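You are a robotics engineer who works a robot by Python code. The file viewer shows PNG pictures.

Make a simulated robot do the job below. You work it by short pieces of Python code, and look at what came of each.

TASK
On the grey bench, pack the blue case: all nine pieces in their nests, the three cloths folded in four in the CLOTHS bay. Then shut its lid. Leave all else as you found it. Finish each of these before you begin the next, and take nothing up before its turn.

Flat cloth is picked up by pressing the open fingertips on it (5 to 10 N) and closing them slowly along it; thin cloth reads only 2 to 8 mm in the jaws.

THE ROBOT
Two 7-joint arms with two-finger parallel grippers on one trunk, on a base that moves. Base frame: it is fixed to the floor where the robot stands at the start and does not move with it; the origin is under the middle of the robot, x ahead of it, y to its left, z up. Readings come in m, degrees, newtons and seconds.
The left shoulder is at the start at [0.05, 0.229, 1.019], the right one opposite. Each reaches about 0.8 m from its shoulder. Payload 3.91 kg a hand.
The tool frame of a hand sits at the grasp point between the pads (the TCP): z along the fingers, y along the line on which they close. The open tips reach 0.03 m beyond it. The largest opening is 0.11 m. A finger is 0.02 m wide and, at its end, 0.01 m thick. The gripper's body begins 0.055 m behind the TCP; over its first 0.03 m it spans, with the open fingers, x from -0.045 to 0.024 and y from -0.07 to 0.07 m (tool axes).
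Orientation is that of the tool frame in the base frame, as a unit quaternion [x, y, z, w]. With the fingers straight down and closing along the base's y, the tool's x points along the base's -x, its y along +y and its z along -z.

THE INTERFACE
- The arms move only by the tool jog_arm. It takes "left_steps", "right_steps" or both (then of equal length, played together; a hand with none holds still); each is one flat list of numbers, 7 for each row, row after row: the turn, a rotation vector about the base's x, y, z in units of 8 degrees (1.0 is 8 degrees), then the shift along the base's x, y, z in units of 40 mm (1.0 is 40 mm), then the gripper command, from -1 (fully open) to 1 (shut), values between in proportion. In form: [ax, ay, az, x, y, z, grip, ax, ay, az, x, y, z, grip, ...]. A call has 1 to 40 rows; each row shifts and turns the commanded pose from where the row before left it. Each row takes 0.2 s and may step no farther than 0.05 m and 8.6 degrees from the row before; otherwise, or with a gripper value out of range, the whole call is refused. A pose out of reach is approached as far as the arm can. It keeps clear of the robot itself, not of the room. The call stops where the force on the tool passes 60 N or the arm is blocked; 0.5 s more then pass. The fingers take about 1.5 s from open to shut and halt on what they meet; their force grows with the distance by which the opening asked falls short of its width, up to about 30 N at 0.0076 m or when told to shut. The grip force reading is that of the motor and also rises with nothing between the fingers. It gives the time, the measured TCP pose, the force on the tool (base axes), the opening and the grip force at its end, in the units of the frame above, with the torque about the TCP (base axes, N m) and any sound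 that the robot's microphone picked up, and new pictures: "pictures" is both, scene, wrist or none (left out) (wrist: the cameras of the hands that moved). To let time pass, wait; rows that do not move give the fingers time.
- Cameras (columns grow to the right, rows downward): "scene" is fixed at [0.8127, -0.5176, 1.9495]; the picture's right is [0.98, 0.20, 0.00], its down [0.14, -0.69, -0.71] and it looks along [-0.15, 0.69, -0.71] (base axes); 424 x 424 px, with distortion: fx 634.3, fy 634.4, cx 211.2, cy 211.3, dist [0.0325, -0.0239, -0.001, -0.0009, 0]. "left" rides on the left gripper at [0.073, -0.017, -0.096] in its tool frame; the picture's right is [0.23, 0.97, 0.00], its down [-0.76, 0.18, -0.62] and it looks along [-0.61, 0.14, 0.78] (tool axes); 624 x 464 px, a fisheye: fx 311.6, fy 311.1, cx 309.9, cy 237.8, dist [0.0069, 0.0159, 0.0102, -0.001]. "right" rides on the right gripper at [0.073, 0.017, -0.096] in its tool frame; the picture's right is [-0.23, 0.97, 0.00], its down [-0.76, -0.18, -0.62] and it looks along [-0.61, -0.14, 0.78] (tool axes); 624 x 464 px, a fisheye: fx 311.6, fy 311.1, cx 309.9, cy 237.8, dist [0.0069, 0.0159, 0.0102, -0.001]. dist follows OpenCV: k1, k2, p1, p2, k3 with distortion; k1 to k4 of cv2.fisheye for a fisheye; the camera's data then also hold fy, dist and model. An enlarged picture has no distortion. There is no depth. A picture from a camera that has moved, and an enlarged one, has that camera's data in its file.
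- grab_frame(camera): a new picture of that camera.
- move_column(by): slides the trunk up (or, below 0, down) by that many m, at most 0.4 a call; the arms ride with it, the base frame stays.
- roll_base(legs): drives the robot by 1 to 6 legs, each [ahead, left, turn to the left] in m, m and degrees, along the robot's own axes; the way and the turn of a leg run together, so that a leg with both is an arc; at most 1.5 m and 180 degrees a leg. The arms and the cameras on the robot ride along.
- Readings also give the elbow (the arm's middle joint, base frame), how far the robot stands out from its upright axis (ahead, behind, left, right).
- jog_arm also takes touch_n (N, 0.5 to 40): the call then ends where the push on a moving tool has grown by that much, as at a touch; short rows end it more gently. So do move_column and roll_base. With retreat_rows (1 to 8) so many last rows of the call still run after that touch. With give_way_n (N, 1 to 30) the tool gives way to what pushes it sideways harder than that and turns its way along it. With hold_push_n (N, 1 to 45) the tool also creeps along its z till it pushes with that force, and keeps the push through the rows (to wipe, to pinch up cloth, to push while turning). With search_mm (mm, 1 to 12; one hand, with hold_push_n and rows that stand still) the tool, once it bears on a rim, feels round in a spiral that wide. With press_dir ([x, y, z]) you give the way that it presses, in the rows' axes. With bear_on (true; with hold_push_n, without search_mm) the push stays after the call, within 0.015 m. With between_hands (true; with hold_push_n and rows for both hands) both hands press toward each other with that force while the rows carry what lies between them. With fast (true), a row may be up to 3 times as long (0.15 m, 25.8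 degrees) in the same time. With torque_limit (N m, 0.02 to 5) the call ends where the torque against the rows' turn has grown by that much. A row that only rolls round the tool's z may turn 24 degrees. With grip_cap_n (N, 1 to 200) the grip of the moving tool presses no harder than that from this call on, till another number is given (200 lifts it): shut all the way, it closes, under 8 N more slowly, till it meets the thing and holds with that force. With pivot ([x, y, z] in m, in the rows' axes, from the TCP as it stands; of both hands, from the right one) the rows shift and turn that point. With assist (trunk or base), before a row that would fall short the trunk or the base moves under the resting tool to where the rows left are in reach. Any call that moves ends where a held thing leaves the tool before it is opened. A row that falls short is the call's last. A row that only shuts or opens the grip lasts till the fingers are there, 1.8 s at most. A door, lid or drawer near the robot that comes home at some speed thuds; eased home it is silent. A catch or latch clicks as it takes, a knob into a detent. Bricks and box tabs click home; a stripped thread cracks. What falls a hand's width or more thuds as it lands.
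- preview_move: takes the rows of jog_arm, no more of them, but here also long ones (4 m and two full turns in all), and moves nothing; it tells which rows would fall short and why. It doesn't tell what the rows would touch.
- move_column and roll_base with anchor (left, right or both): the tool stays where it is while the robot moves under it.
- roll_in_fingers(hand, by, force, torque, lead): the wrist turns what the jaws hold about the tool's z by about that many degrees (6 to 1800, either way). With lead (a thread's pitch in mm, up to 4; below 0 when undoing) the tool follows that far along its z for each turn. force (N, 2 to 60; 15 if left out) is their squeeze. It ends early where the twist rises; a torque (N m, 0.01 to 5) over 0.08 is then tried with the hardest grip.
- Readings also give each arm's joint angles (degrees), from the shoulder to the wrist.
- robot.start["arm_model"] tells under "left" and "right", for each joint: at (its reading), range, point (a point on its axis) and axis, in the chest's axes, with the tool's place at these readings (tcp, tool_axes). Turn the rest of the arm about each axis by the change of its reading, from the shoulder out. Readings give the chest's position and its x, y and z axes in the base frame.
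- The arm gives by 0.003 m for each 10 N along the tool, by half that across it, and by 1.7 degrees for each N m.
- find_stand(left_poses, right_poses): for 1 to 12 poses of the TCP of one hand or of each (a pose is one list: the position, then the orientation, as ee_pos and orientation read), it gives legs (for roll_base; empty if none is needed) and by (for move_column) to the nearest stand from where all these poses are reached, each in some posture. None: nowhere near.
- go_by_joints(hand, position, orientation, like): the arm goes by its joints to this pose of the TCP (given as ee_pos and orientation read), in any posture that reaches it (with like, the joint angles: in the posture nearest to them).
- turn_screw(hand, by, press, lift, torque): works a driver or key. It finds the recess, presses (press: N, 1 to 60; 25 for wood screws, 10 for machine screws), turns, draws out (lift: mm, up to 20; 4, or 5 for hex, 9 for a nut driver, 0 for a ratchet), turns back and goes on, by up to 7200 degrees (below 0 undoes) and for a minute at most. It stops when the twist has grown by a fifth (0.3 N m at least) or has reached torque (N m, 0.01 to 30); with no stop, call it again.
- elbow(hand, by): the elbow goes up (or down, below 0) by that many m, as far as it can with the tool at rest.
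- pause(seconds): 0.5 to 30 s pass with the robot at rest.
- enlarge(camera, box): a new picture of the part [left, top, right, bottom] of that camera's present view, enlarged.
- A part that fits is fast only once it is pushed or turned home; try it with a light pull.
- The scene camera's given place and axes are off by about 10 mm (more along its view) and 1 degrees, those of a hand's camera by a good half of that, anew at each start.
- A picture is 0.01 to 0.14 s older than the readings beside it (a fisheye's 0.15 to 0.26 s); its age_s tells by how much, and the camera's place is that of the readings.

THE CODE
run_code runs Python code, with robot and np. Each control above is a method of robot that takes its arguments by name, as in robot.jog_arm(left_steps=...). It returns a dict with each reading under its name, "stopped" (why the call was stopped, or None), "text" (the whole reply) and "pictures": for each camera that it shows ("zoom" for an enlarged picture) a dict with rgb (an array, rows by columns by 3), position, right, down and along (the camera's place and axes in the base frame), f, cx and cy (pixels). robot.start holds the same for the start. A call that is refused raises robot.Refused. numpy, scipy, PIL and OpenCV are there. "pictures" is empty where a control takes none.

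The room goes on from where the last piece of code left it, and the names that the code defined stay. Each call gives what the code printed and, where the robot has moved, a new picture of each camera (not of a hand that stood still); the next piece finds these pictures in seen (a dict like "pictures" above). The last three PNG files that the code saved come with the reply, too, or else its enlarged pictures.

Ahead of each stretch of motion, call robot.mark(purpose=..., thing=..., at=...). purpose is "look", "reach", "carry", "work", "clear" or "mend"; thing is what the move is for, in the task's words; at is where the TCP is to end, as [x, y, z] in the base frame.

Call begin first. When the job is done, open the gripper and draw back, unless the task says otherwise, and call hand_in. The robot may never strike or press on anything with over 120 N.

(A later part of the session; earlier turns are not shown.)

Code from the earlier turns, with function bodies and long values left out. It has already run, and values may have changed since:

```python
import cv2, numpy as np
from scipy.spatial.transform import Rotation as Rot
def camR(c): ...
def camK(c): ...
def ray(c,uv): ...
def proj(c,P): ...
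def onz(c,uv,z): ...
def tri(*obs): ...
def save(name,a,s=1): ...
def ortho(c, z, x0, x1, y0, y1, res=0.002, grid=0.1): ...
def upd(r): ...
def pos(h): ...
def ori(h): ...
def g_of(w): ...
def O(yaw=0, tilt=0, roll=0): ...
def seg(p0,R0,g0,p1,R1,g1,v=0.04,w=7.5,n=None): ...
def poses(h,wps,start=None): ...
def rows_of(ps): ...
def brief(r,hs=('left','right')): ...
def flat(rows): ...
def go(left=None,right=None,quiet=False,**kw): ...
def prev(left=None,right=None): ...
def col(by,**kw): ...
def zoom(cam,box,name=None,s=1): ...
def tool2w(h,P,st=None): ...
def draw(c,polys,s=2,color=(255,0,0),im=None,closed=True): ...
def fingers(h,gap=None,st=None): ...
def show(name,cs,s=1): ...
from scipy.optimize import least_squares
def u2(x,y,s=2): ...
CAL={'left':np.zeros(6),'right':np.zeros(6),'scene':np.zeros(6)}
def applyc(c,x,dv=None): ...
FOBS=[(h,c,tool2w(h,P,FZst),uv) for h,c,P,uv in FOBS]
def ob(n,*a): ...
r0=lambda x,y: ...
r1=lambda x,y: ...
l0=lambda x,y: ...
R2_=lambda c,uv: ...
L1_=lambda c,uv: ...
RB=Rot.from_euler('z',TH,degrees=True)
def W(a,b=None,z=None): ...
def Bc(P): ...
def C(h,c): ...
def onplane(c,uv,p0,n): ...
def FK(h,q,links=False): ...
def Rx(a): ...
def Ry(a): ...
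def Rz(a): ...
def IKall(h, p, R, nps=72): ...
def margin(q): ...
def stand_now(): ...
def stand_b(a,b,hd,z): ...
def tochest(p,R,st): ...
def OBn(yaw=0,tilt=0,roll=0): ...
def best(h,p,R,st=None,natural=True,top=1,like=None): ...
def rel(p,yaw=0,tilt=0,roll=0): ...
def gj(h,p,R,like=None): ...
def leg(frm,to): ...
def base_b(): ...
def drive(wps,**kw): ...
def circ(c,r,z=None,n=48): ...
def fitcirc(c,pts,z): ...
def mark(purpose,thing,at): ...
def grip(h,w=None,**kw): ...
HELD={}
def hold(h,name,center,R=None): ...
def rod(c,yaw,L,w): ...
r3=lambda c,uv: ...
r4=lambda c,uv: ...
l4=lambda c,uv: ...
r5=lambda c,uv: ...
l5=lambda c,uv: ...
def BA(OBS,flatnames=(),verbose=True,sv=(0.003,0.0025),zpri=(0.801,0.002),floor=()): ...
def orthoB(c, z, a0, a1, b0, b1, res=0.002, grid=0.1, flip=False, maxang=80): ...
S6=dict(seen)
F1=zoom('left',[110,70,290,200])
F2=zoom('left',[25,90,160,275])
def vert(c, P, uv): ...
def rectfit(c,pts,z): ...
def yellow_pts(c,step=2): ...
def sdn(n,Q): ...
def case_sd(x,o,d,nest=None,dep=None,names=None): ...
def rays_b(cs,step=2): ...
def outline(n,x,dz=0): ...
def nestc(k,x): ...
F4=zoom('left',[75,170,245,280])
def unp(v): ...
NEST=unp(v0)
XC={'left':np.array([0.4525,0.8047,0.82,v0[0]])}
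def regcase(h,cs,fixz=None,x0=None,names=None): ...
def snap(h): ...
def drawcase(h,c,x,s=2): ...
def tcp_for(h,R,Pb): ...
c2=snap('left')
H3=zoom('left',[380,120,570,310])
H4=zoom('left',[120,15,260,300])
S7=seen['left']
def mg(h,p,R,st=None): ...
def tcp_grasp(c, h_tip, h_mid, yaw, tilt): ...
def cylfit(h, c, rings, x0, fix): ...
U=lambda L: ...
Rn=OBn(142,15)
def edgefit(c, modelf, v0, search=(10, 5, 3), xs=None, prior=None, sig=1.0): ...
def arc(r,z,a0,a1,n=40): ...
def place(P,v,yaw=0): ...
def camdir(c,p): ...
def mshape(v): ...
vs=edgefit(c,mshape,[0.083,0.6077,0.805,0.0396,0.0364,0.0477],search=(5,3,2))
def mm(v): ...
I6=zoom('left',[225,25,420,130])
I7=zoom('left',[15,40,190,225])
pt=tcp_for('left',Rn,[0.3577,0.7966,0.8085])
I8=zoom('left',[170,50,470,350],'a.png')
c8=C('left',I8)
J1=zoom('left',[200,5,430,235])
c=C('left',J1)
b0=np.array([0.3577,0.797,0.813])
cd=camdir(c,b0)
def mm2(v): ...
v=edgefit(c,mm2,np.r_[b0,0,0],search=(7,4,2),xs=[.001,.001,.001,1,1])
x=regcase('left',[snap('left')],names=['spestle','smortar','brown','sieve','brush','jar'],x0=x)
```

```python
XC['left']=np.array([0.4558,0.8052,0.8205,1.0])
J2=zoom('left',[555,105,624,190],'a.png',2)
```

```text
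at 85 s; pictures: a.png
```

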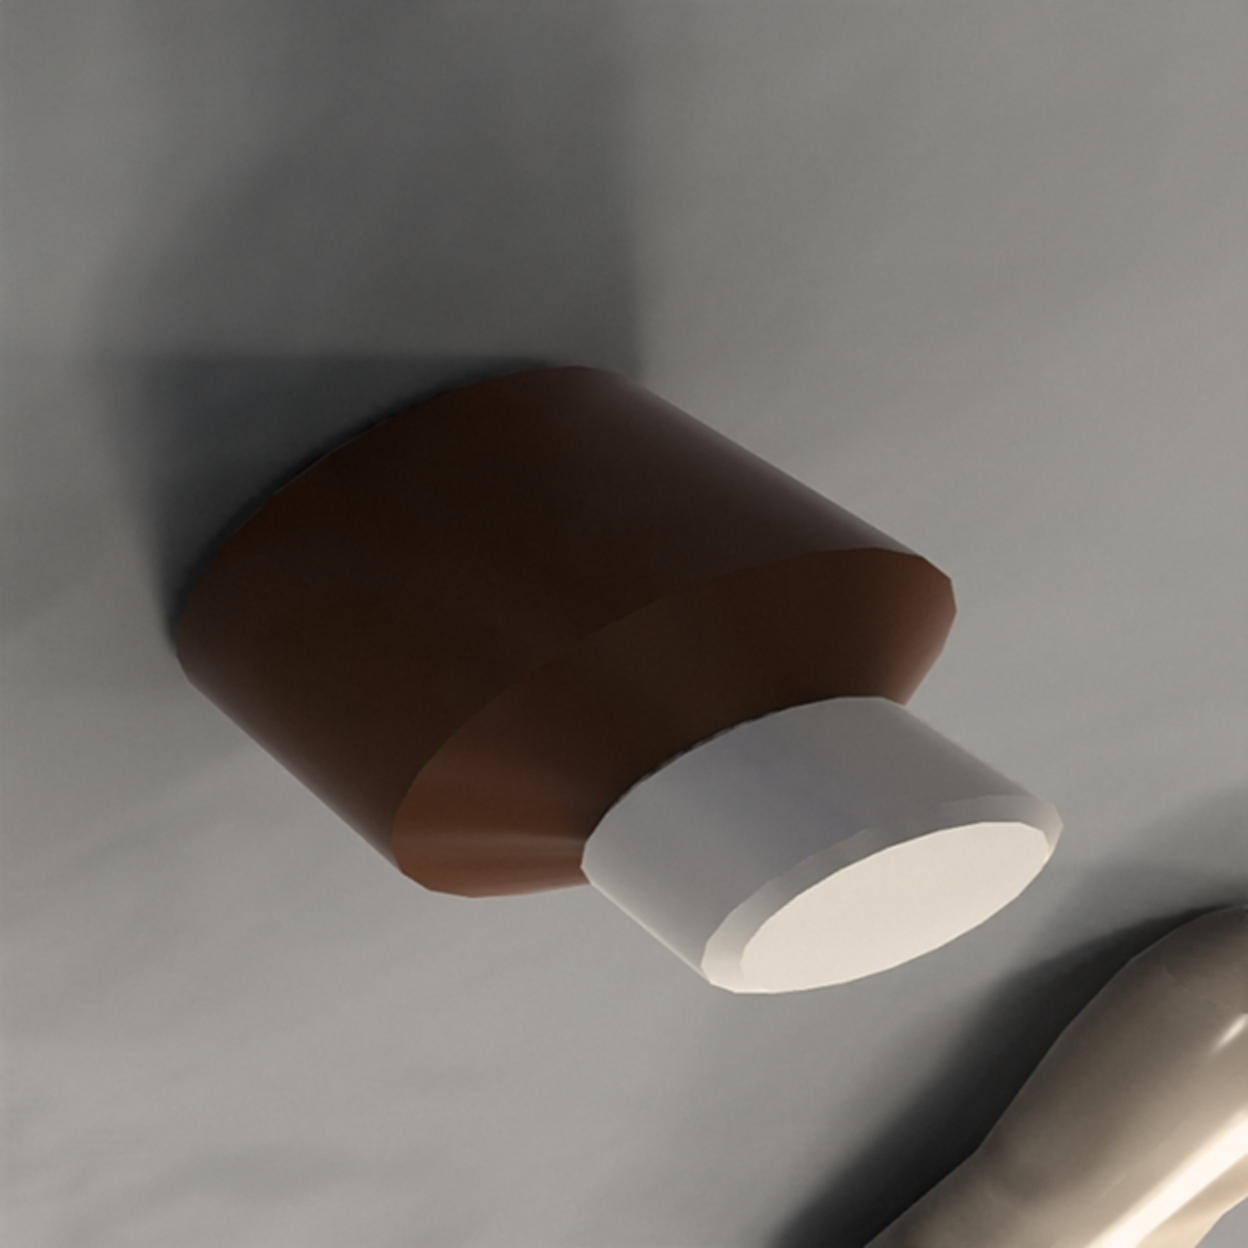

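```python
rg=[(U([(176,650),(183,600),(215,550),(275,490),(360,430),(455,386),(530,367),(585,366)]),'r',None),
(U([(395,850),(398,815),(425,765),(480,712),(570,648),(680,592),(790,555),(860,547),(915,554),(950,578),(957,610),(435,892),(472,897)]),'r','h1'),
(U([(739,965),(760,925),(810,885),(880,847),(950,826),(1010,821),(1042,832),(1050,850),(1025,890),(960,935),(880,972),(800,991),(755,987)]),'rc','h2')]
fb=cylfit('left',J2,rg,dict(a=0.275,b=0.6,z=0.8035,r=0.015,rc=0.008,h1=0.035,h2=0.06),['z'])
Rb=OBn(140,16); pb=tcp_grasp([fb['a'],fb['b'],0.8035],0.014,0.026,140,16)
mark('reach','brown bottle',pb)
L=[dict(p=W(0.39,0.70,0.945),w=0.06),dict(p=pb-0.075*Rb.apply([0,0,1]),R=Rb)]
go(left=L)
c=snap('left');J3=zoom('left',[240,30,370,160])
def bottle(v,cd=0): return [place(arc(fb['r'],0,-60,60,25),v,cd),place(arc(fb['r'],fb['h1'],-90,90,30),v,cd),place(arc(fb['rc'],fb['h2'],0,360,30),v,cd)]
b0=np.array([fb['a'],fb['b'],0.8035]);cj=C('left',J3);cd=camdir(cj,b0)
save('a.png',draw(cj,bottle(b0,cd),1,closed=False))
```

```text
{'a': 0.2725, 'b': 0.5982, 'z': 0.8035, 'r': 0.016, 'rc': 0.0078, 'h1': 0.0327, 'h2': 0.0567} rms 0.00014
t 86.9 stopped: None
  left p [0.9203, 0.0508, 0.9207] q [0.897, -0.419, -0.127, -0.059] F [0.3, 0.2, 0.5] T [-0.05, 0.02, 0.02] gap 0.0604 gf 0.1 
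     j [70.3, 82.0, -65.0, 112.5, 80.7, -82.6, 33.5] elb [1.0089, -0.284, 1.0718]
  | left joints allow a turn about the tool's z of: [200.0, -130.0]
  | stops so far: 1
at 87 s; pictures: scene, left, a.png
```

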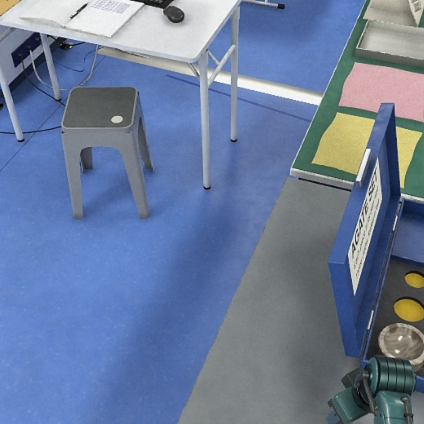

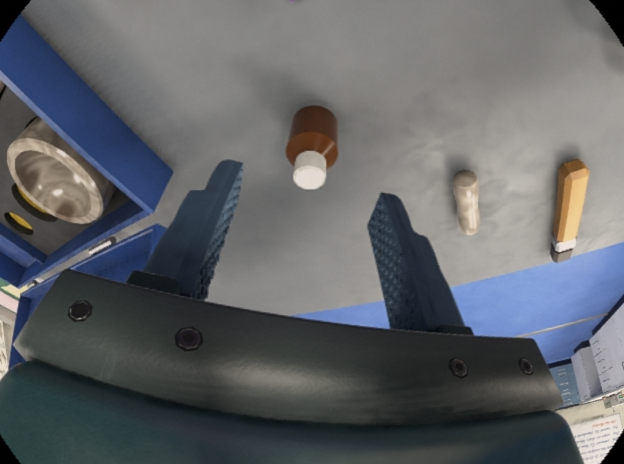

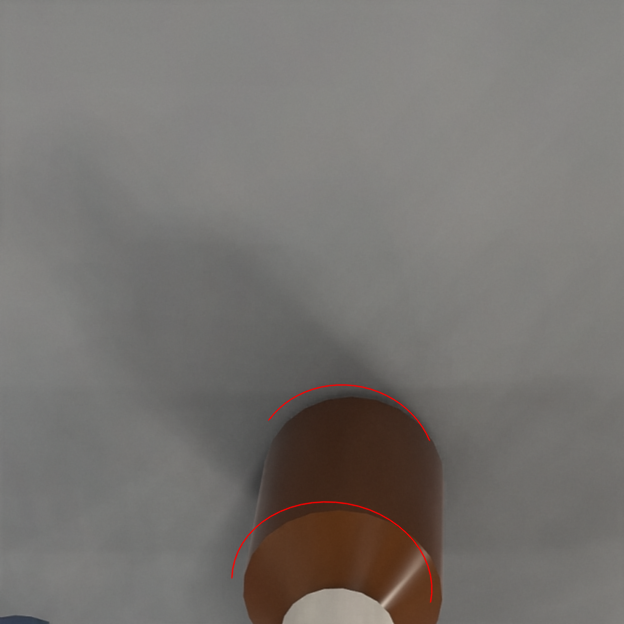

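```python
J3=zoom('left',[262,95,362,195]);J4=zoom('left',[440,150,600,270]);cj=C('left',J3)
v=edgefit(cj,lambda w:bottle([w[0],w[1],w[2]],cd),b0+[-0.002,-0.001,0],search=(18,8,4))
save('a.png',np.hstack([draw(cj,bottle(v,cd),1,closed=False),J4['rgb']]))
print(Bc(pos('left')))
```

```text
edgefit [0.2692 0.5981 0.802 ] ok 82 / 85 med px 0.93
[0.2932 0.5816 0.9207]
at 87 s; pictures: a.png
```

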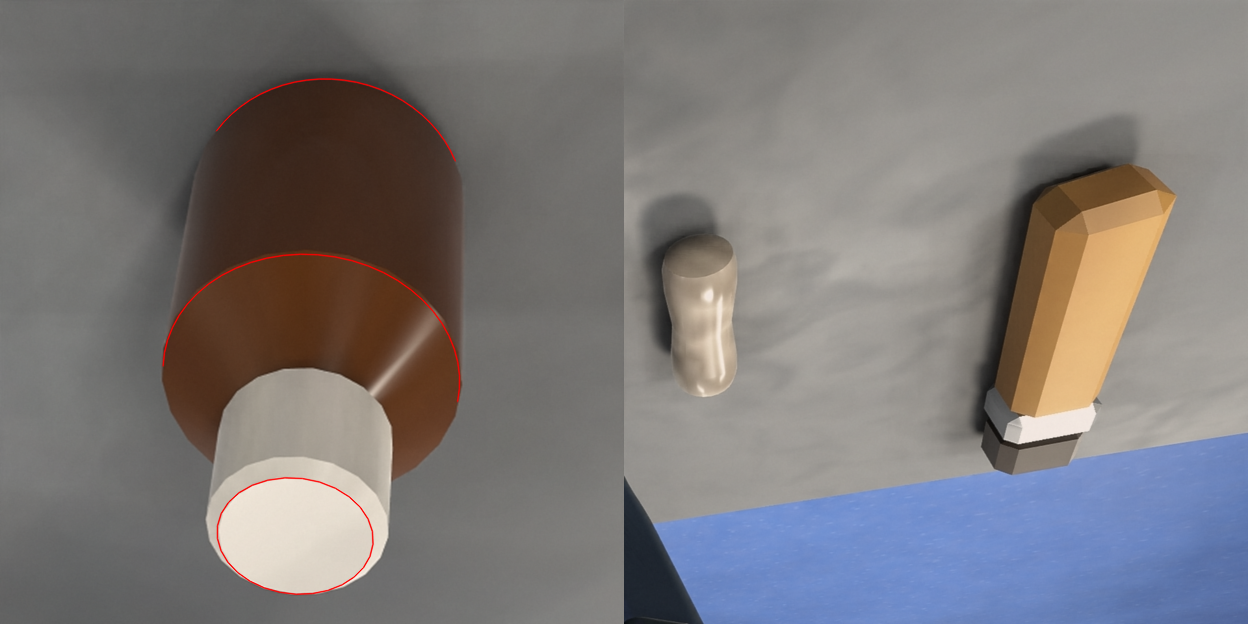

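```python
cb=np.array([0.2695,0.598,0.8025]); pb=tcp_grasp(cb,0.015,0.025,140,16)
mark('reach','brown bottle',pb)
go(left=[dict(p=pb-0.04*Rb.apply([0,0,1]),R=Rb,v=0.03,w=0.055),dict(p=pb,v=0.02)],quiet=True)
grip('left',grip_cap_n=15)
hold('left','brown bottle',W(cb))
x=XC['left']; Rn=OBn(110,16); n=nestc('brown',x)
pt=tcp_for('left',Rn,n+[0,0,-0.008]);print(Bc(pt))
mark('carry','brown bottle',pt)
L=[dict(d=[0.003,0,0.035],v=0.02),dict(p=W(0.36,0.63,0.93),R=OBn(133,16)),dict(p=W(0.44,0.76,0.93),R=OBn(120,16)),dict(p=pt+[0,-0.02,0.06],R=Rn),dict(p=pt+[0,0,0.035],v=0.018)]
go(left=L)
c=snap('left');x=regcase('left',[c]);
K1=zoom('left',[230,90,400,290])
b0=Bc(pos('left')+ori('left').apply(HELD['left']['off']));ck=C('left',K1);cd=camdir(ck,b0)
v=edgefit(ck,lambda w:bottle(w,cd),np.r_[b0,0,0],search=(12,6,3),xs=[.001,.001,.001,1,1],prior=np.array([.003,.003,.002,1,1]));print(b0,nestc('brown',x))
show('a.png',[draw(ck,[outline(NEST['brown'],x)],1,im=draw(ck,bottle(v,cd),1,closed=False),color=(0,255,0))],2)
```

```text
t 89.6 stopped: None
  left p [0.9036, 0.0662, 0.8485] q [0.898, -0.418, -0.127, -0.059] F [0.4, 0.2, 1.1] T [-0.05, 0.02, 0.02] gap 0.031 gf 13.8 
     j [63.0, 77.8, -69.0, 106.5, 74.4, -72.7, 33.0] elb [1.003, -0.2671, 1.053]
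  | left joints allow a turn about the tool's z of: [200.0, -140.0]
  | stops so far: 1
[ 0.0068 -0.0002  0.0459]
[0.4544 1.0036 0.8585]
t 93.4 stopped: None
  left p [1.1512, 0.4401, 0.8938] q [0.76, -0.635, -0.105, -0.09] F [0.5, 0.2, 0.2] T [-0.07, 0.05, 0.03] gap 0.031 gf 13.8 
     j [82.0, 4.1, -76.3, 57.2, 69.5, -82.0, 25.1] elb [1.103, 0.0949, 1.047]
  | left joints allow a turn about the tool's z of: [200.0, -150.0]
  | stops so far: 1
case left [0.4572 0.8057 0.8158 1.3955] n 482 inl 0.56 med 0.00043
edgefit [0.4521 1.01   0.849  0.7869 0.3802] ok 80 / 85 med px 0.38
[0.4527 1.0103 0.8478] [0.4525 1.0098 0.8158]
at 93 s; pictures: scene, left, a.png
```

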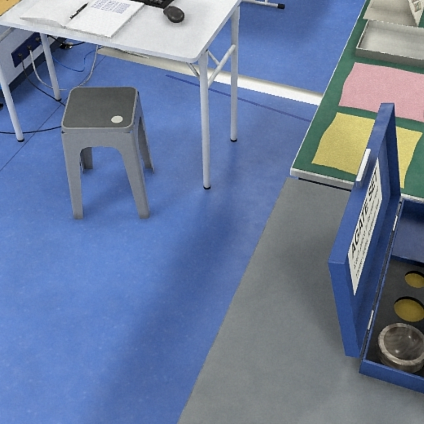

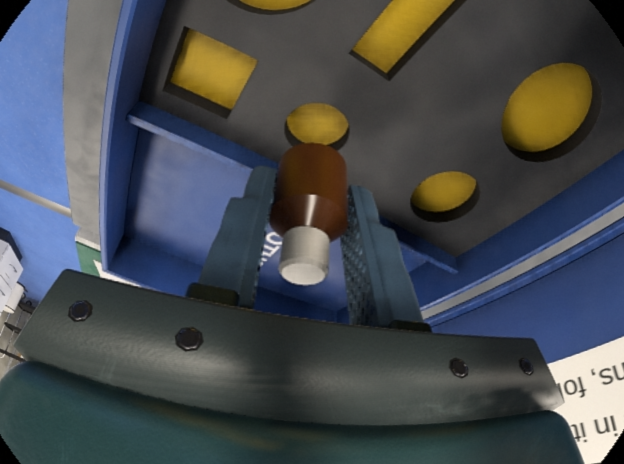

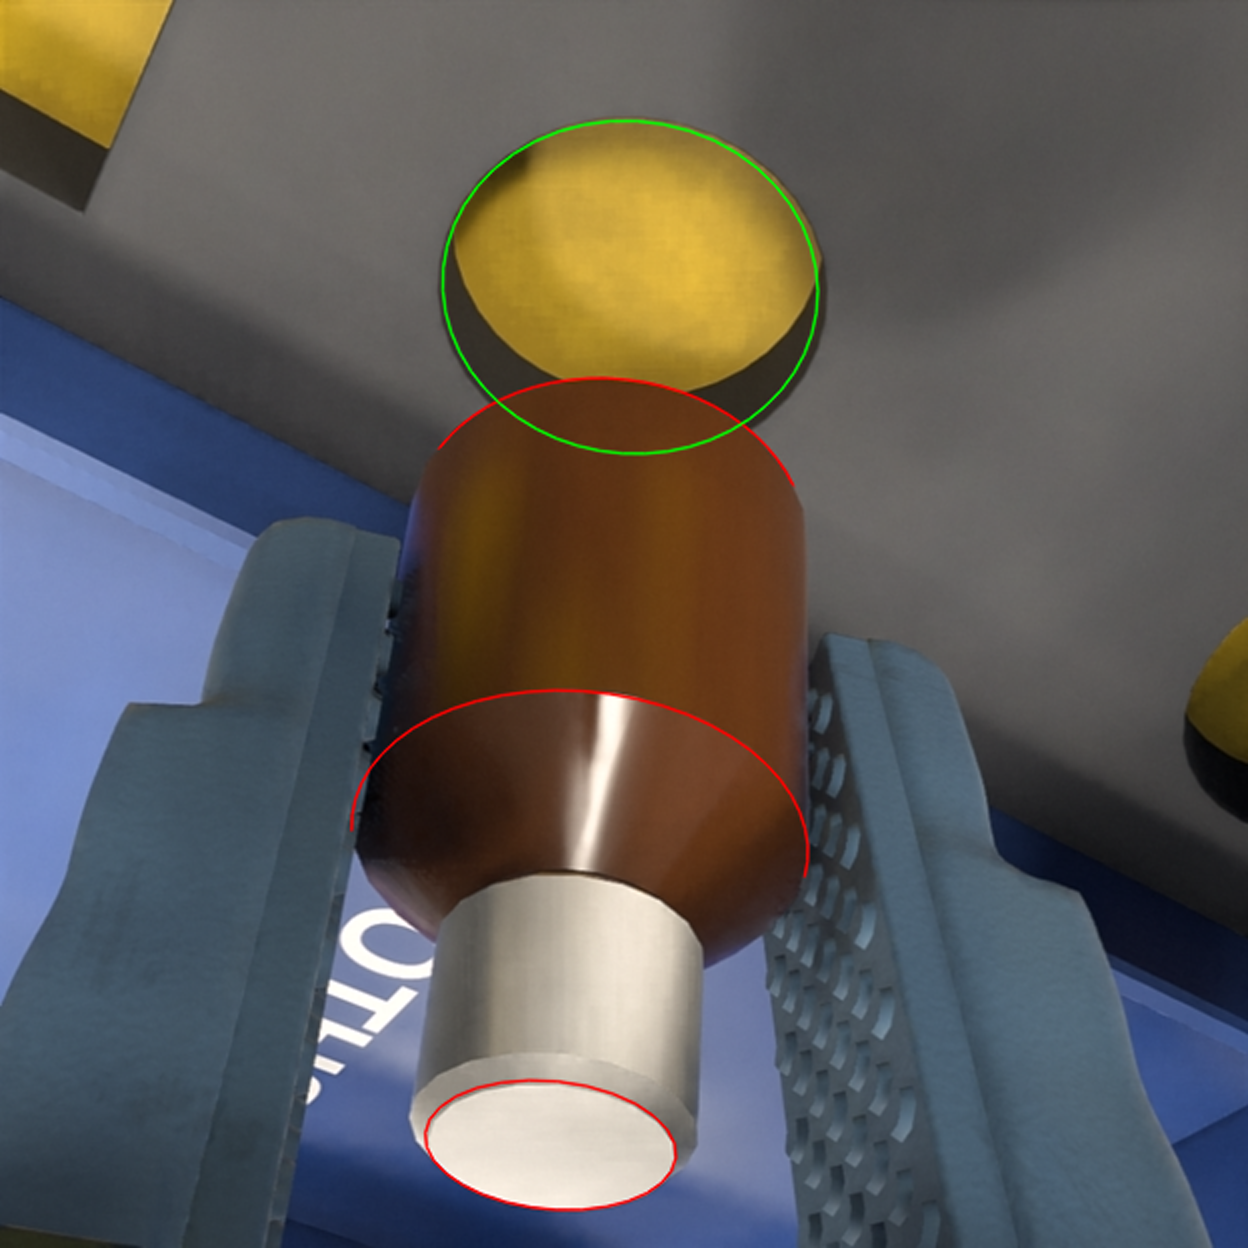

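```python
def lower(h,name,R,target,touch=3,above=0.02,extra=0.003):
    pt=tcp_for(h,R,target); mark('carry',name,pt)
    r=go(**{h:[dict(p=pt+[0,0,above],R=R,v=0.02),dict(p=pt-[0,0,extra],v=0.008)]},touch_n=touch)
    print('base of piece',Bc(pos(h)+ori(h).apply(HELD[h]['off'])));return r
hold('left','brown bottle',W(v[:3]))
lower('left','brown bottle',Rn,[0.4524,1.0093,0.8075])
K2=zoom('left',[230,110,400,290],'a.png')
```

```text
[0.0065 0.0005 0.0447]
t 95.5 stopped: stopped in row 4 (left hand): the force on the tool changed by as much as was asked; the commanded pose now lies on the row's line, as far along as the tool got
  left p [1.1519, 0.4385, 0.865] q [0.76, -0.635, -0.108, -0.086] F [0.0, -1.5, -0.1] T [-0.06, -0.01, 0.02] gap 0.031 gf 14.1 
     j [79.2, 4.1, -77.3, 57.3, 67.4, -79.9, 25.5] elb [1.1051, 0.0929, 1.0319]
  | left joints allow a turn about the tool's z of: [200.0, -150.0]
  | stops so far: 1
  | stopped in row 4 (left hand): the force on the tool changed by as much as was asked; the commanded pose now lies on the row's line, as far along as the tool got
base of piece [0.4526 1.0084 0.8202]
at 95 s; pictures: scene, left, a.png
```

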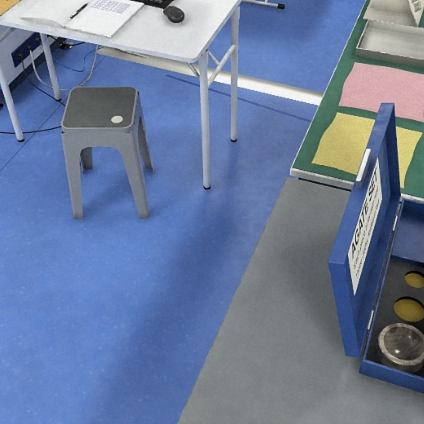

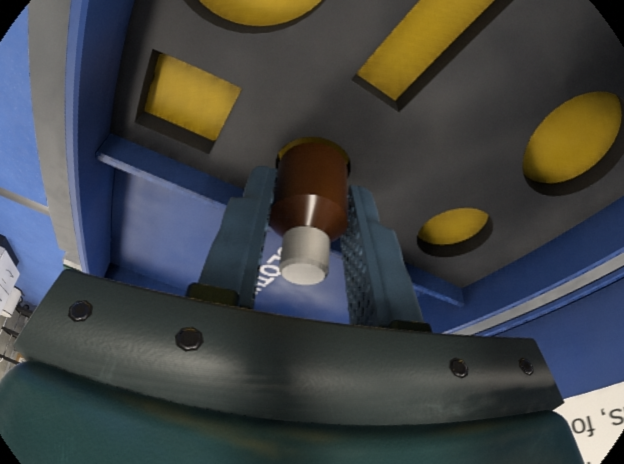

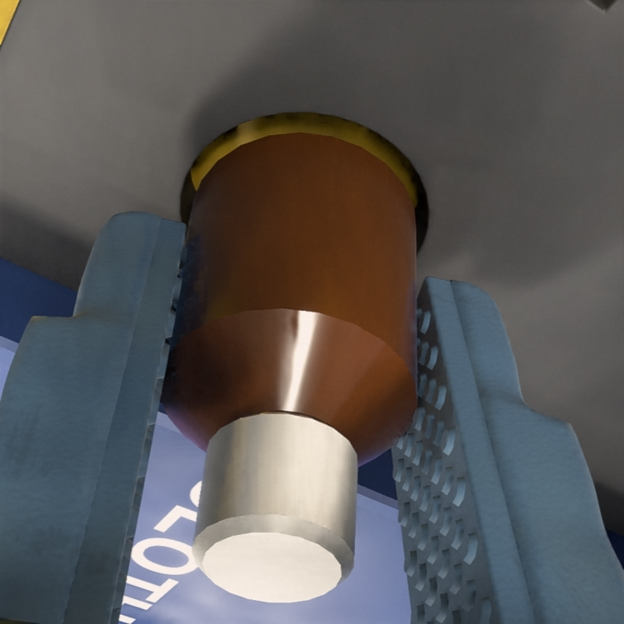

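```python
ck=C('left',K2)
for zf in(0.817,0.8195,0.821): print(zf,fitcirc(ck,[(180,215),(184,180),(200,153),(230,129),(265,116),(305,112),(345,118),(385,138),(412,165),(428,200),(424,240)],zf))
b0=Bc(pos('left')+ori('left').apply(HELD['left']['off']));cd=camdir(ck,b0)
v=edgefit(ck,lambda w:bottle(w,cd),np.r_[b0,0,0],search=(8,5,3),xs=[.001,.001,.001,1,1],prior=np.array([.003,.003,.002,1,1]))
```

```text
0.817 (array([0.452 , 1.0093]), np.float64(0.0182), np.float64(0.0001))
0.8195 (array([0.4531, 1.0074]), np.float64(0.0178), np.float64(0.0001))
0.821 (array([0.4537, 1.0063]), np.float64(0.0176), np.float64(0.0))
edgefit [0.4526 1.0082 0.8202 0.5525 0.7661] ok 79 / 85 med px 0.42
at 95 s; pictures: none, as the robot has not moved
```

```python
pt=tcp_for('left',ori('left'),[0.4537,1.0063,0.812]); mark('carry','brown bottle',pt)
r=go(left=[dict(p=pt+[0,0,0.009],n=1),dict(p=pt-[0,0,0.004],v=0.007)],touch_n=4)
print('base of piece',Bc(pos('left')+ori('left').apply(HELD['left']['off'])))
K3=zoom('left',[230,110,400,290],'a.png')
```

```text
t 97.1 stopped: stopped in row 3 (left hand): the force on the tool changed by as much as was asked; the commanded pose now lies on the row's line, as far along as the tool got
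  left p [1.1525, 0.4373, 0.8562] q [0.76, -0.635, -0.109, -0.087] F [0.2, 0.5, 0.7] T [-0.09, 0.02, 0.03] gap 0.031 gf 13.5 
     j [78.3, 4.4, -77.4, 57.8, 66.7, -79.1, 25.7] elb [1.104, 0.0909, 1.0269]
  | left joints allow a turn about the tool's z of: [200.0, -150.0]
  | stops so far: 1
  | stopped in row 3 (left hand): the force on the tool changed by as much as was asked; the commanded pose now lies on the row's line, as far along as the tool got
base of piece [0.4534 1.0074 0.8114]
at 97 s; pictures: scene, left, a.png
```

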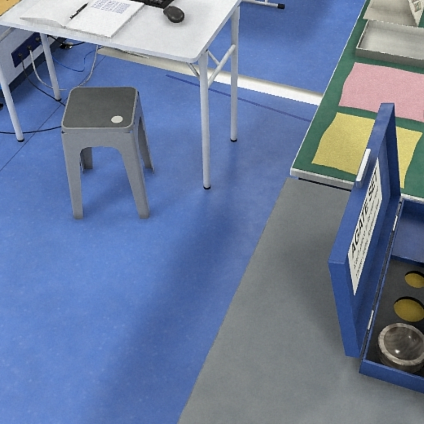

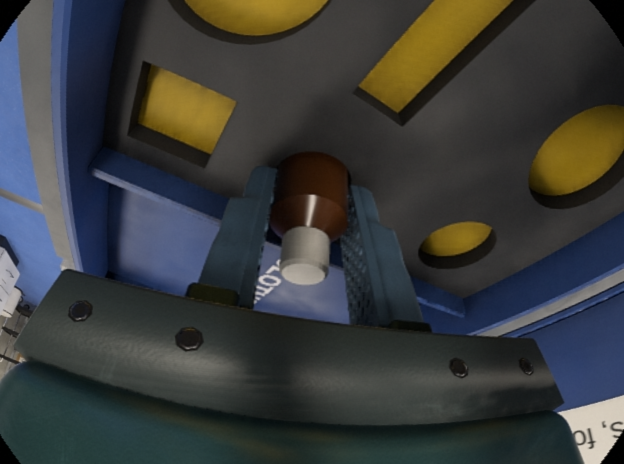

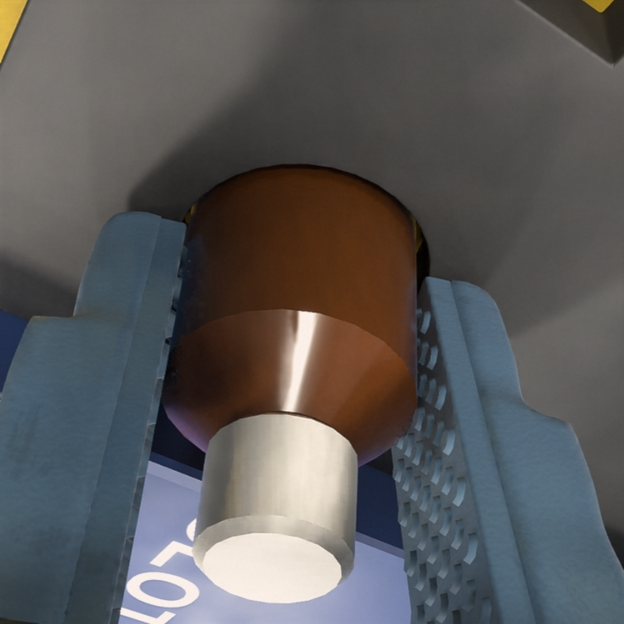

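```python
ZF=0.821
KS=seen['left']
cj=C('left',J4)
E=Bc(onz(cj,[(74,254),(80,383)],0.8025+0.0095));print('small pestle',E)
Eb=Bc(onz(cj,[(463,236),(528,216),(389,473),(445,465)],0.8025+0.018));print('brush',Eb)
cs=E.mean(0);yw=np.degrees(np.arctan2(*(E[1]-E[0])[[1,0]]))%360;print(cs,yw)
mark('clear','brown bottle',pos('left')+[0,0,0.07])
go(left=[dict(w=0.045,n=1),dict(n=1),dict(d=[0,-0.008,0.04],v=0.025),dict(d=[0,-0.01,0.035])],quiet=True)
K4=snap('left')
ps=W(cs[0],cs[1],0.8035+0.035)
mark('reach','small pestle',ps)
go(left=[dict(p=W(0.44,0.76,0.93),R=OBn(128,8)),dict(p=W(0.36,0.60,0.925),R=OBn(155,2)),dict(p=ps+[0,0,0.05],R=OBn(yw))])
K5=zoom('left',[235,50,385,200])
save('a.png',draw(C('left',K5),[W(rod(cs,yw,0.07,0.02))],1));save('b.png',K4['rgb'])
```

```text
small pestle [[0.189  0.5068 0.812 ]
 [0.1194 0.5098 0.812 ]]
brush [[0.1628 0.4136 0.8205]
 [0.1646 0.4011 0.8205]
 [0.0225 0.4042 0.8205]
 [0.0226 0.3869 0.8205]]
[0.1542 0.5083 0.812 ] 177.58595680433467
t 102.8 stopped: None
  left p [0.7714, 0.002, 0.8884] q [0.994, -0.106, 0.0, -0.003] F [0.1, 0.1, 0.9] T [-0.01, 0.03, 0.01] gap 0.0448 gf 0.1 
     j [73.1, 66.9, -65.0, 63.5, 80.1, -95.2, 35.9] elb [0.9861, -0.209, 1.0542]
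  | left joints allow a turn about the tool's z of: [200.0, -130.0]
  | stops so far: 1
at 103 s; pictures: scene, left, a.png, b.png
```

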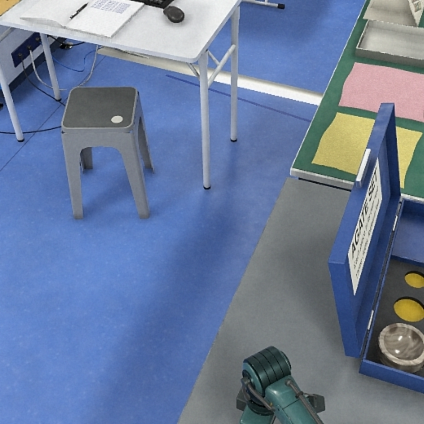

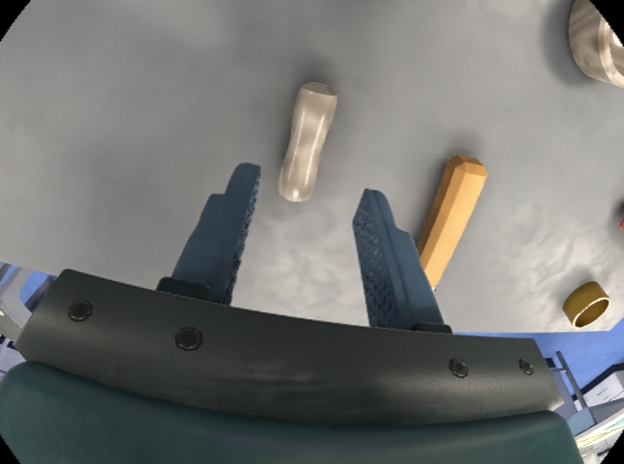

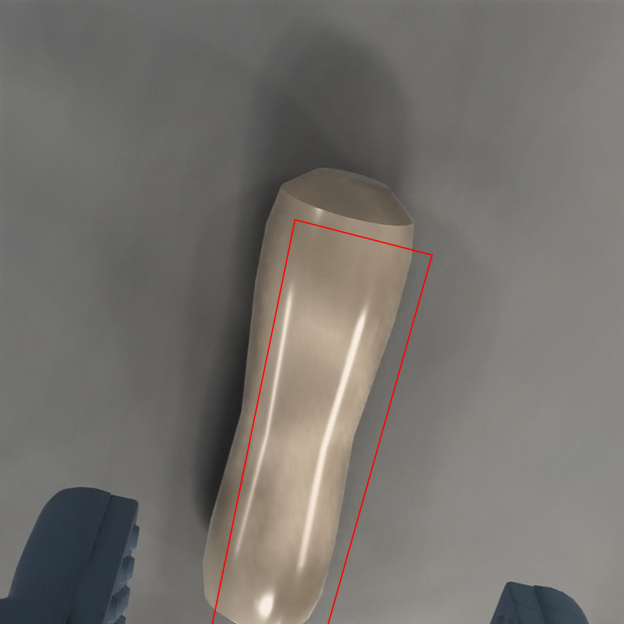

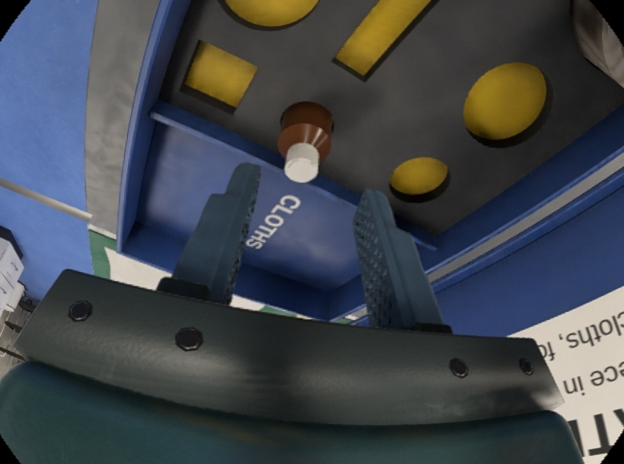

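```python
K6=zoom('left',[430,140,624,340]);ck=C('left',K5)
E=Bc(onz(ck,[(241,413),(353,438),(356,177),(203,575),(327,580),(268,225),(414,245)],0.8135));print(E)
cs=(E[0]+E[1])/2;dv_=(E[3]+E[4]-E[5]-E[6])/2;yw=np.degrees(np.arctan2(dv_[1],dv_[0]))%360;print(cs,yw,np.linalg.norm(E[2]-cs))
ps=W(cs[0],cs[1],0.804+0.0355)
mark('reach','small pestle',ps)
go(left=[dict(p=ps+[0,0,0.022],R=OBn(yw),v=0.03),dict(p=ps,v=0.012)])
K7=zoom('left',[235,95,405,285]);ck=C('left',K7)
show('a.png',[draw(ck,[W(rod(cs,yw,0.07,0.02))],1),K6])
```

```text
[[0.1614 0.5201 0.8135]
 [0.1608 0.5023 0.8135]
 [0.1966 0.5096 0.8135]
 [0.1323 0.5224 0.8135]
 [0.1355 0.5015 0.8135]
 [0.1885 0.5203 0.8135]
 [0.1898 0.4998 0.8135]]
[0.1611 0.5112 0.8135] 178.07009735655484 0.035552263207336954
t 103.9 stopped: None
  left p [0.778, 0.0048, 0.8398] q [0.995, -0.103, 0.001, 0.002] F [0.2, -0.1, 0.5] T [0.01, 0.02, 0.01] gap 0.0448 gf 0.0 
     j [67.0, 66.5, -65.6, 64.4, 80.4, -89.1, 37.7] elb [0.9881, -0.2099, 1.039]
  | left joints allow a turn about the tool's z of: [210.0, -130.0]
  | stops so far: 1
at 104 s; pictures: scene, left, a.png
```

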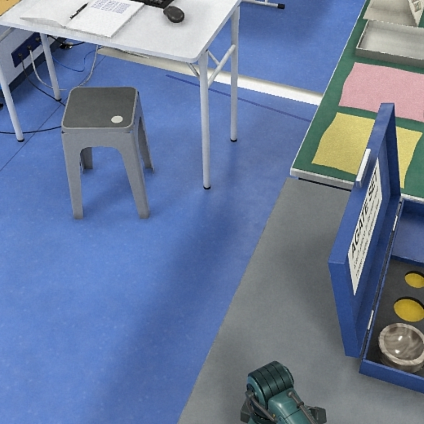

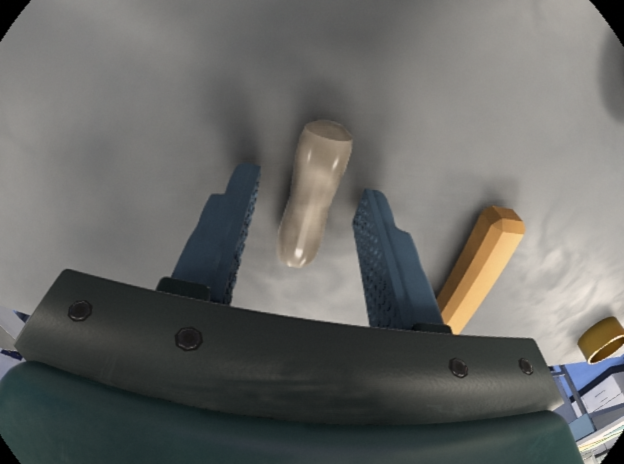

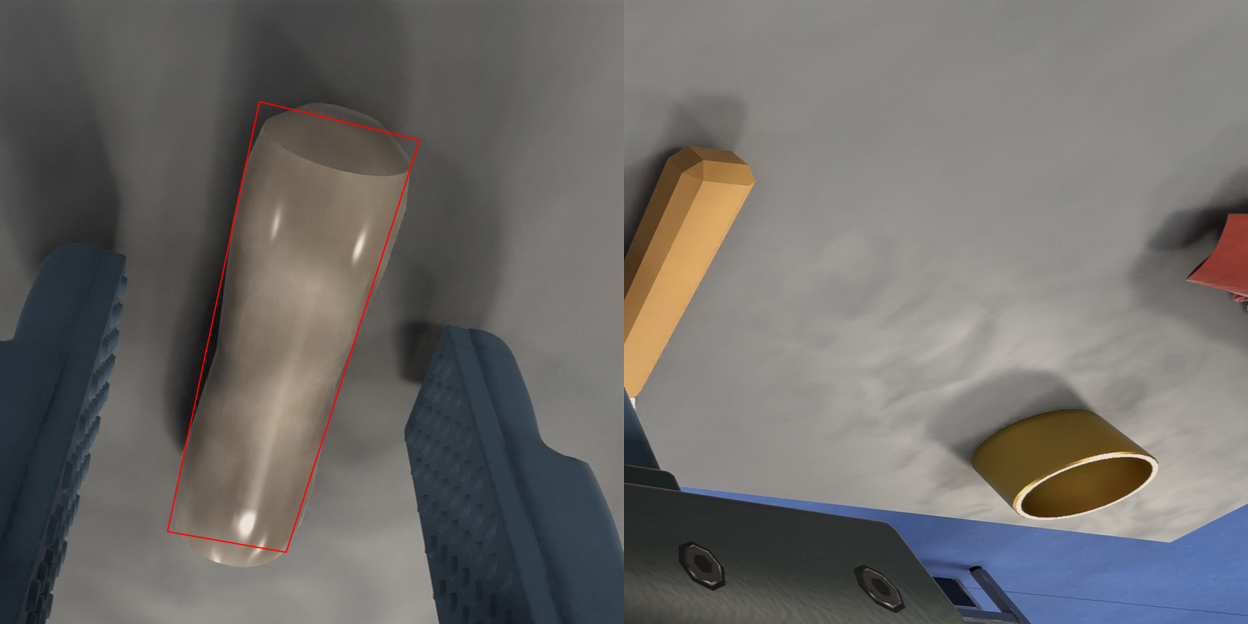

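```python
mark('reach','small pestle',ps)
grip('left',grip_cap_n=20)
hold('left','small pestle',W(cs[0],cs[1],0.8135))
# global refinement of nest scale and left camera mount
views=[('F',[F1,F2,F4,S6['left']]),('S7',[S7]),('H',[c2,H3,H4]),('I',[I6,I7]),('KS',[KS]),('K4',[K4])]
VP=[]
for n,cs_ in views:
    L_=[]
    for c in cs_:
        uv=yellow_pts(c,4); cc=applyc(c,np.zeros(6)); dc=ray(cc,uv)@camR(cc).T
        L_.append(dc)
    VP.append((n,cs_[0],np.vstack(L_)))
def scaled(s,g=0): return {k:[n[0],n[1]*s,n[2]*s]+[q*s+g for q in n[3:]] for k,n in NEST.items()}
def gres(v,keep=None):
    cal=v[:6];N=scaled(v[6],v[7]);r=[];out=[]
    for i,(n,c,dc) in enumerate(VP):
        w=v[8+6*i:14+6*i]; cc=applyc(c,cal,np.r_[w[4:6],0,0,0,0]); d=RB.inv().apply(dc@camR(cc)); o=np.tile(Bc(cc['position']),(len(d),1))
        e=case_sd(w[:4],o,d,N); out.append(e)
        if keep is not None:
            e=e[keep[i]]; r+=list(np.arcsinh(e/0.0002)*np.sqrt(30/len(e)))
            r+=[(w[0]-0.456)/0.003,(w[1]-0.805)/0.003,(w[2]-0.8218)/0.0012,(w[3]-1)/0.5,w[4]/0.004,w[5]/0.004]
    if keep is None: return out
    for h,c,P,uv in FOBS:
        if h=='left': r+=list((proj(applyc(c,cal),P)[0]-uv)/4)
    r+=list((cal[:3]-CAL['left'][:3])/0.004)+list((cal[3:]-CAL['left'][3:])/0.003)
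    return np.array(r)
v=np.r_[CAL['left'],1.0,0,np.concatenate([[0.4525,0.8047,0.82,0.97,0,0],[0.4554,0.8051,0.8207,0.92,0,0],[0.4552,0.8054,0.8186,0.83,0,0],[0.4554,0.8039,0.8182,1.04,0,0],[0.4572,0.8057,0.8165,1.4,0,0],[0.4572,0.8057,0.8165,1.4,0,0]])]
xs=np.r_[np.full(6,0.002),0.01,0.0002,np.tile([.001,.001,.001,.3,.002,.002],len(VP))]
for th in(0.002,0.001,0.0006):
    keep=[np.abs(e)<th for e in gres(v)]
    s=least_squares(gres,v,args=(keep,),x_scale=xs,max_nfev=12);v=s.x
print('cal',np.degrees(v[:3]),v[3:6]*1000,'was',np.degrees(CAL['left'][:3]),CAL['left'][3:]*1000,'scale',v[6:8])
for i,(n,_,_) in enumerate(VP): w=v[8+6*i:14+6*i];print(n,w[:4],np.degrees(w[4:]),keep[i].mean().round(2),np.median(np.abs(gres(v)[i][keep[i]])).round(5))
VG=v
```

```text
t 105.3 stopped: None
  left p [0.7779, 0.0047, 0.8398] q [0.995, -0.103, 0.001, 0.002] F [0.0, -0.1, 0.5] T [-0.01, -0.01, 0.0] gap 0.0196 gf 17.8 
     j [67.0, 66.5, -65.6, 64.4, 80.4, -89.2, 37.7] elb [0.988, -0.21, 1.038]
  | left joints allow a turn about the tool's z of: [210.0, -130.0]
  | stops so far: 1
[0.0004 0.0006 0.0263]
cal [ 0.2582 -0.1917 -0.0766] [ 1.1322 -0.8931  8.092 ] was [ 0.4736 -0.3303 -0.212 ] [ 1.5845 -0.4364  8.2735] scale [0.9892 0.    ]
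F [0.4544 0.804  0.8226 0.9409] [ 0.1087 -0.25  ] 0.92 7e-05
S7 [0.4548 0.8037 0.8231 0.8859] [-0.2198  0.1712] 0.91 0.00011
H [0.4551 0.8044 0.8204 0.8176] [-0.1077  0.0429] 0.87 0.00014
I [0.4548 0.8035 0.8196 1.0628] [0.0922 0.0642] 0.62 9e-05
KS [0.4574 0.8051 0.8207 1.2885] [0.2467 0.2409] 0.85 0.00013
K4 [0.4573 0.8045 0.8235 1.4477] [0.3245 0.3536] 0.85 0.00016
at 105 s; pictures: scene, left
```

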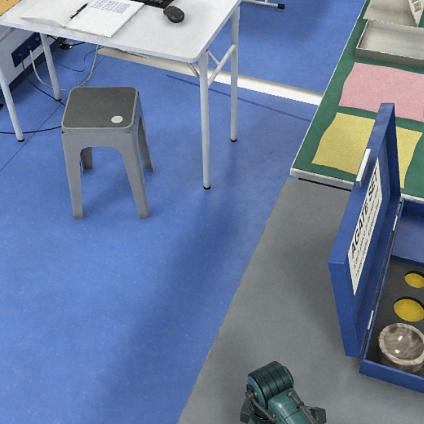

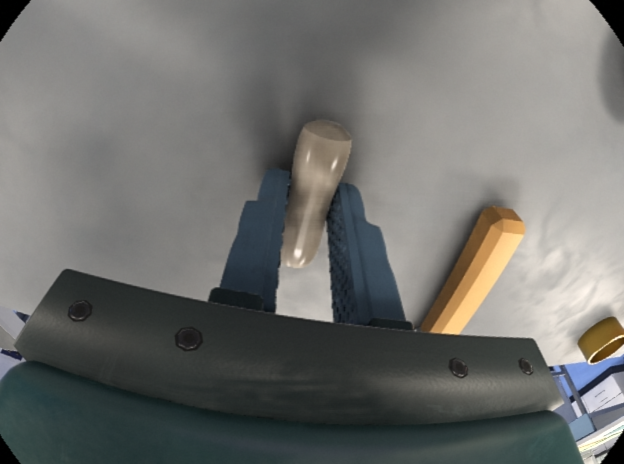

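```python
NEST=scaled(VG[6],VG[7]); CAL['left']=VG[:6].copy(); XC['left']=np.array([0.456,0.8042,0.8215,1.1])
def regcase2(h,cs,names=None,zsig=0.002):
    cc=[C(h,c) for c in cs]; o,d=rays_b(cc); o0=o[0]; x0=np.r_[XC[h],0,0]; x=x0.copy()
    def sd(v): return case_sd(v[:4],o,Rot.from_rotvec([v[4],v[5],0]).apply(d),names=names)
    for th,fs in((0.008,0.002),(0.003,0.0006),(0.001,0.0002),(0.0007,0.0002)):
        k=np.abs(sd(x))<th
        s=least_squares(lambda v:np.r_[np.arcsinh(sd(v)[k]/fs)*np.sqrt(60/k.sum()),(v-x0)/np.array([.01,.01,zsig,1,.005,.005])],x,x_scale=[.001,.001,.001,.3,.002,.002]);x=s.x
    Ri=Rot.from_rotvec([x[4],x[5],0]).inv()
    out={k:Ri.apply(nestc(k,x[:4])-o0)+o0 for k in NEST}
    out['_x']=x; out['_out']={k:W(Ri.apply(Bc(outline(n,x[:4]))-o0)+o0) for k,n in NEST.items()}
    print('case',x[:4],np.degrees(x[4:]),'inl',k.mean().round(2),len(k),'med',np.median(np.abs(sd(x)[k])).round(5));return out
HELD['left']['off']=np.array([0.0002,0,0.026])
x=XC['left']; Rn=OBn(90+x[3]); n=nestc('spestle',x)
pt=tcp_for('left',Rn,n+[0,0,0.004]);print(Bc(pt))
mark('carry','small pestle',pt)
L=[dict(d=[0.003,0,0.04],v=0.025),dict(p=W(0.36,0.62,0.915),R=OBn(135)),dict(p=W(0.44,0.76,0.915),R=OBn(105)),dict(p=pt+[0,-0.02,0.052],R=Rn),dict(p=pt+[0,0,0.025],v=0.018)]
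go(left=L)
c=snap('left');M1=zoom('left',[120,30,500,300]);rc_=regcase2('left',[c,M1]);print(rc_['spestle'],Bc(pos('left')+ori('left').apply(HELD['left']['off'])))
save('a.png',draw(C('left',M1),list(rc_['_out'].values()),2))
```

```text
[0.454  0.9235 0.8515]
t 109.6 stopped: None
  left p [1.1365, 0.3606, 0.8767] q [-0.653, 0.757, 0.0, 0.001] F [0.5, 0.2, 0.2] T [-0.03, 0.07, 0.01] gap 0.0196 gf 17.0 
     j [80.1, 11.4, -76.3, 65.7, 76.3, -96.4, 7.3] elb [1.074, 0.068, 1.0371]
  | left joints allow a turn about the tool's z of: [180.0, -170.0]
  | stops so far: 1
case [0.4556 0.8043 0.819  1.2379] [-0.3884  0.3373] inl 0.8 1565 med 0.00021
[0.4542 0.9244 0.8194] [0.4535 0.9235 0.8507]
at 110 s; pictures: scene, left, a.png
```

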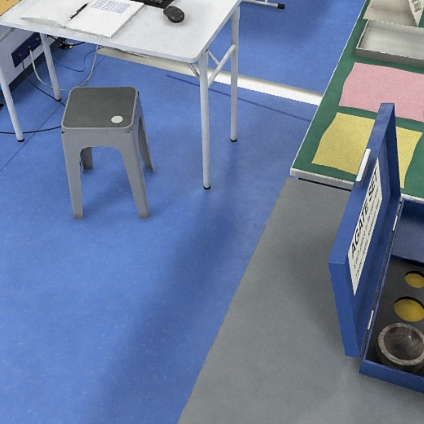

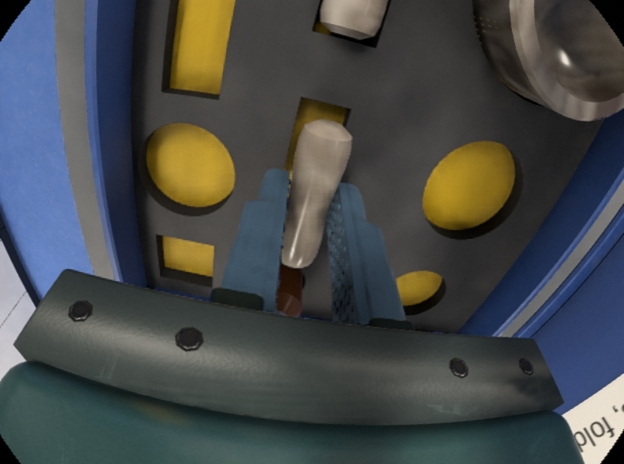

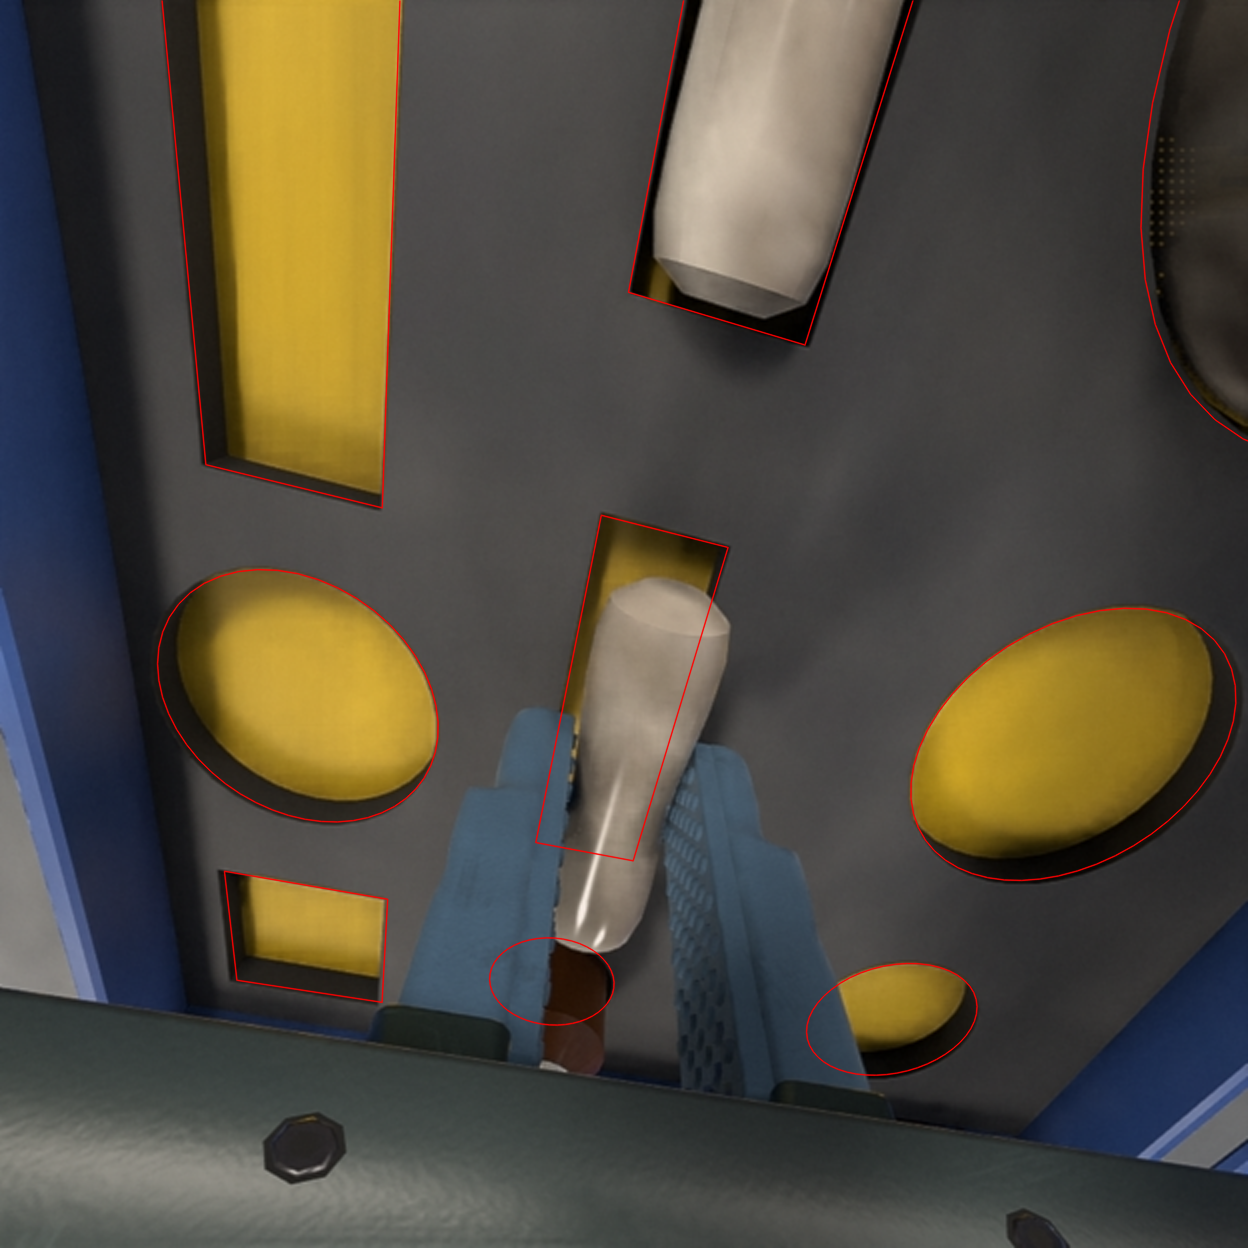

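```python
lower('left','small pestle',Rn,[0.4542,0.924,0.8255],above=0.012,extra=0.003)
M2=zoom('left',[235,95,405,285])
show('a.png',[M2])
```

```text
t 111.4 stopped: stopped in row 3 (left hand): the force on the tool changed by as much as was asked; the commanded pose now lies on the row's line, as far along as the tool got
  left p [1.1374, 0.3614, 0.8532] q [-0.65, 0.76, 0.0, 0.001] F [0.3, 0.2, 0.8] T [-0.01, 0.06, 0.0] gap 0.0196 gf 17.7 
     j [77.9, 11.1, -76.9, 65.0, 74.7, -94.3, 6.4] elb [1.076, 0.067, 1.0251]
  | left joints allow a turn about the tool's z of: [180.0, -170.0]
  | stops so far: 1
  | stopped in row 3 (left hand): the force on the tool changed by as much as was asked; the commanded pose now lies on the row's line, as far along as the tool got
base of piece [0.4543 0.9244 0.8272]
at 111 s; pictures: scene, left, a.png
```

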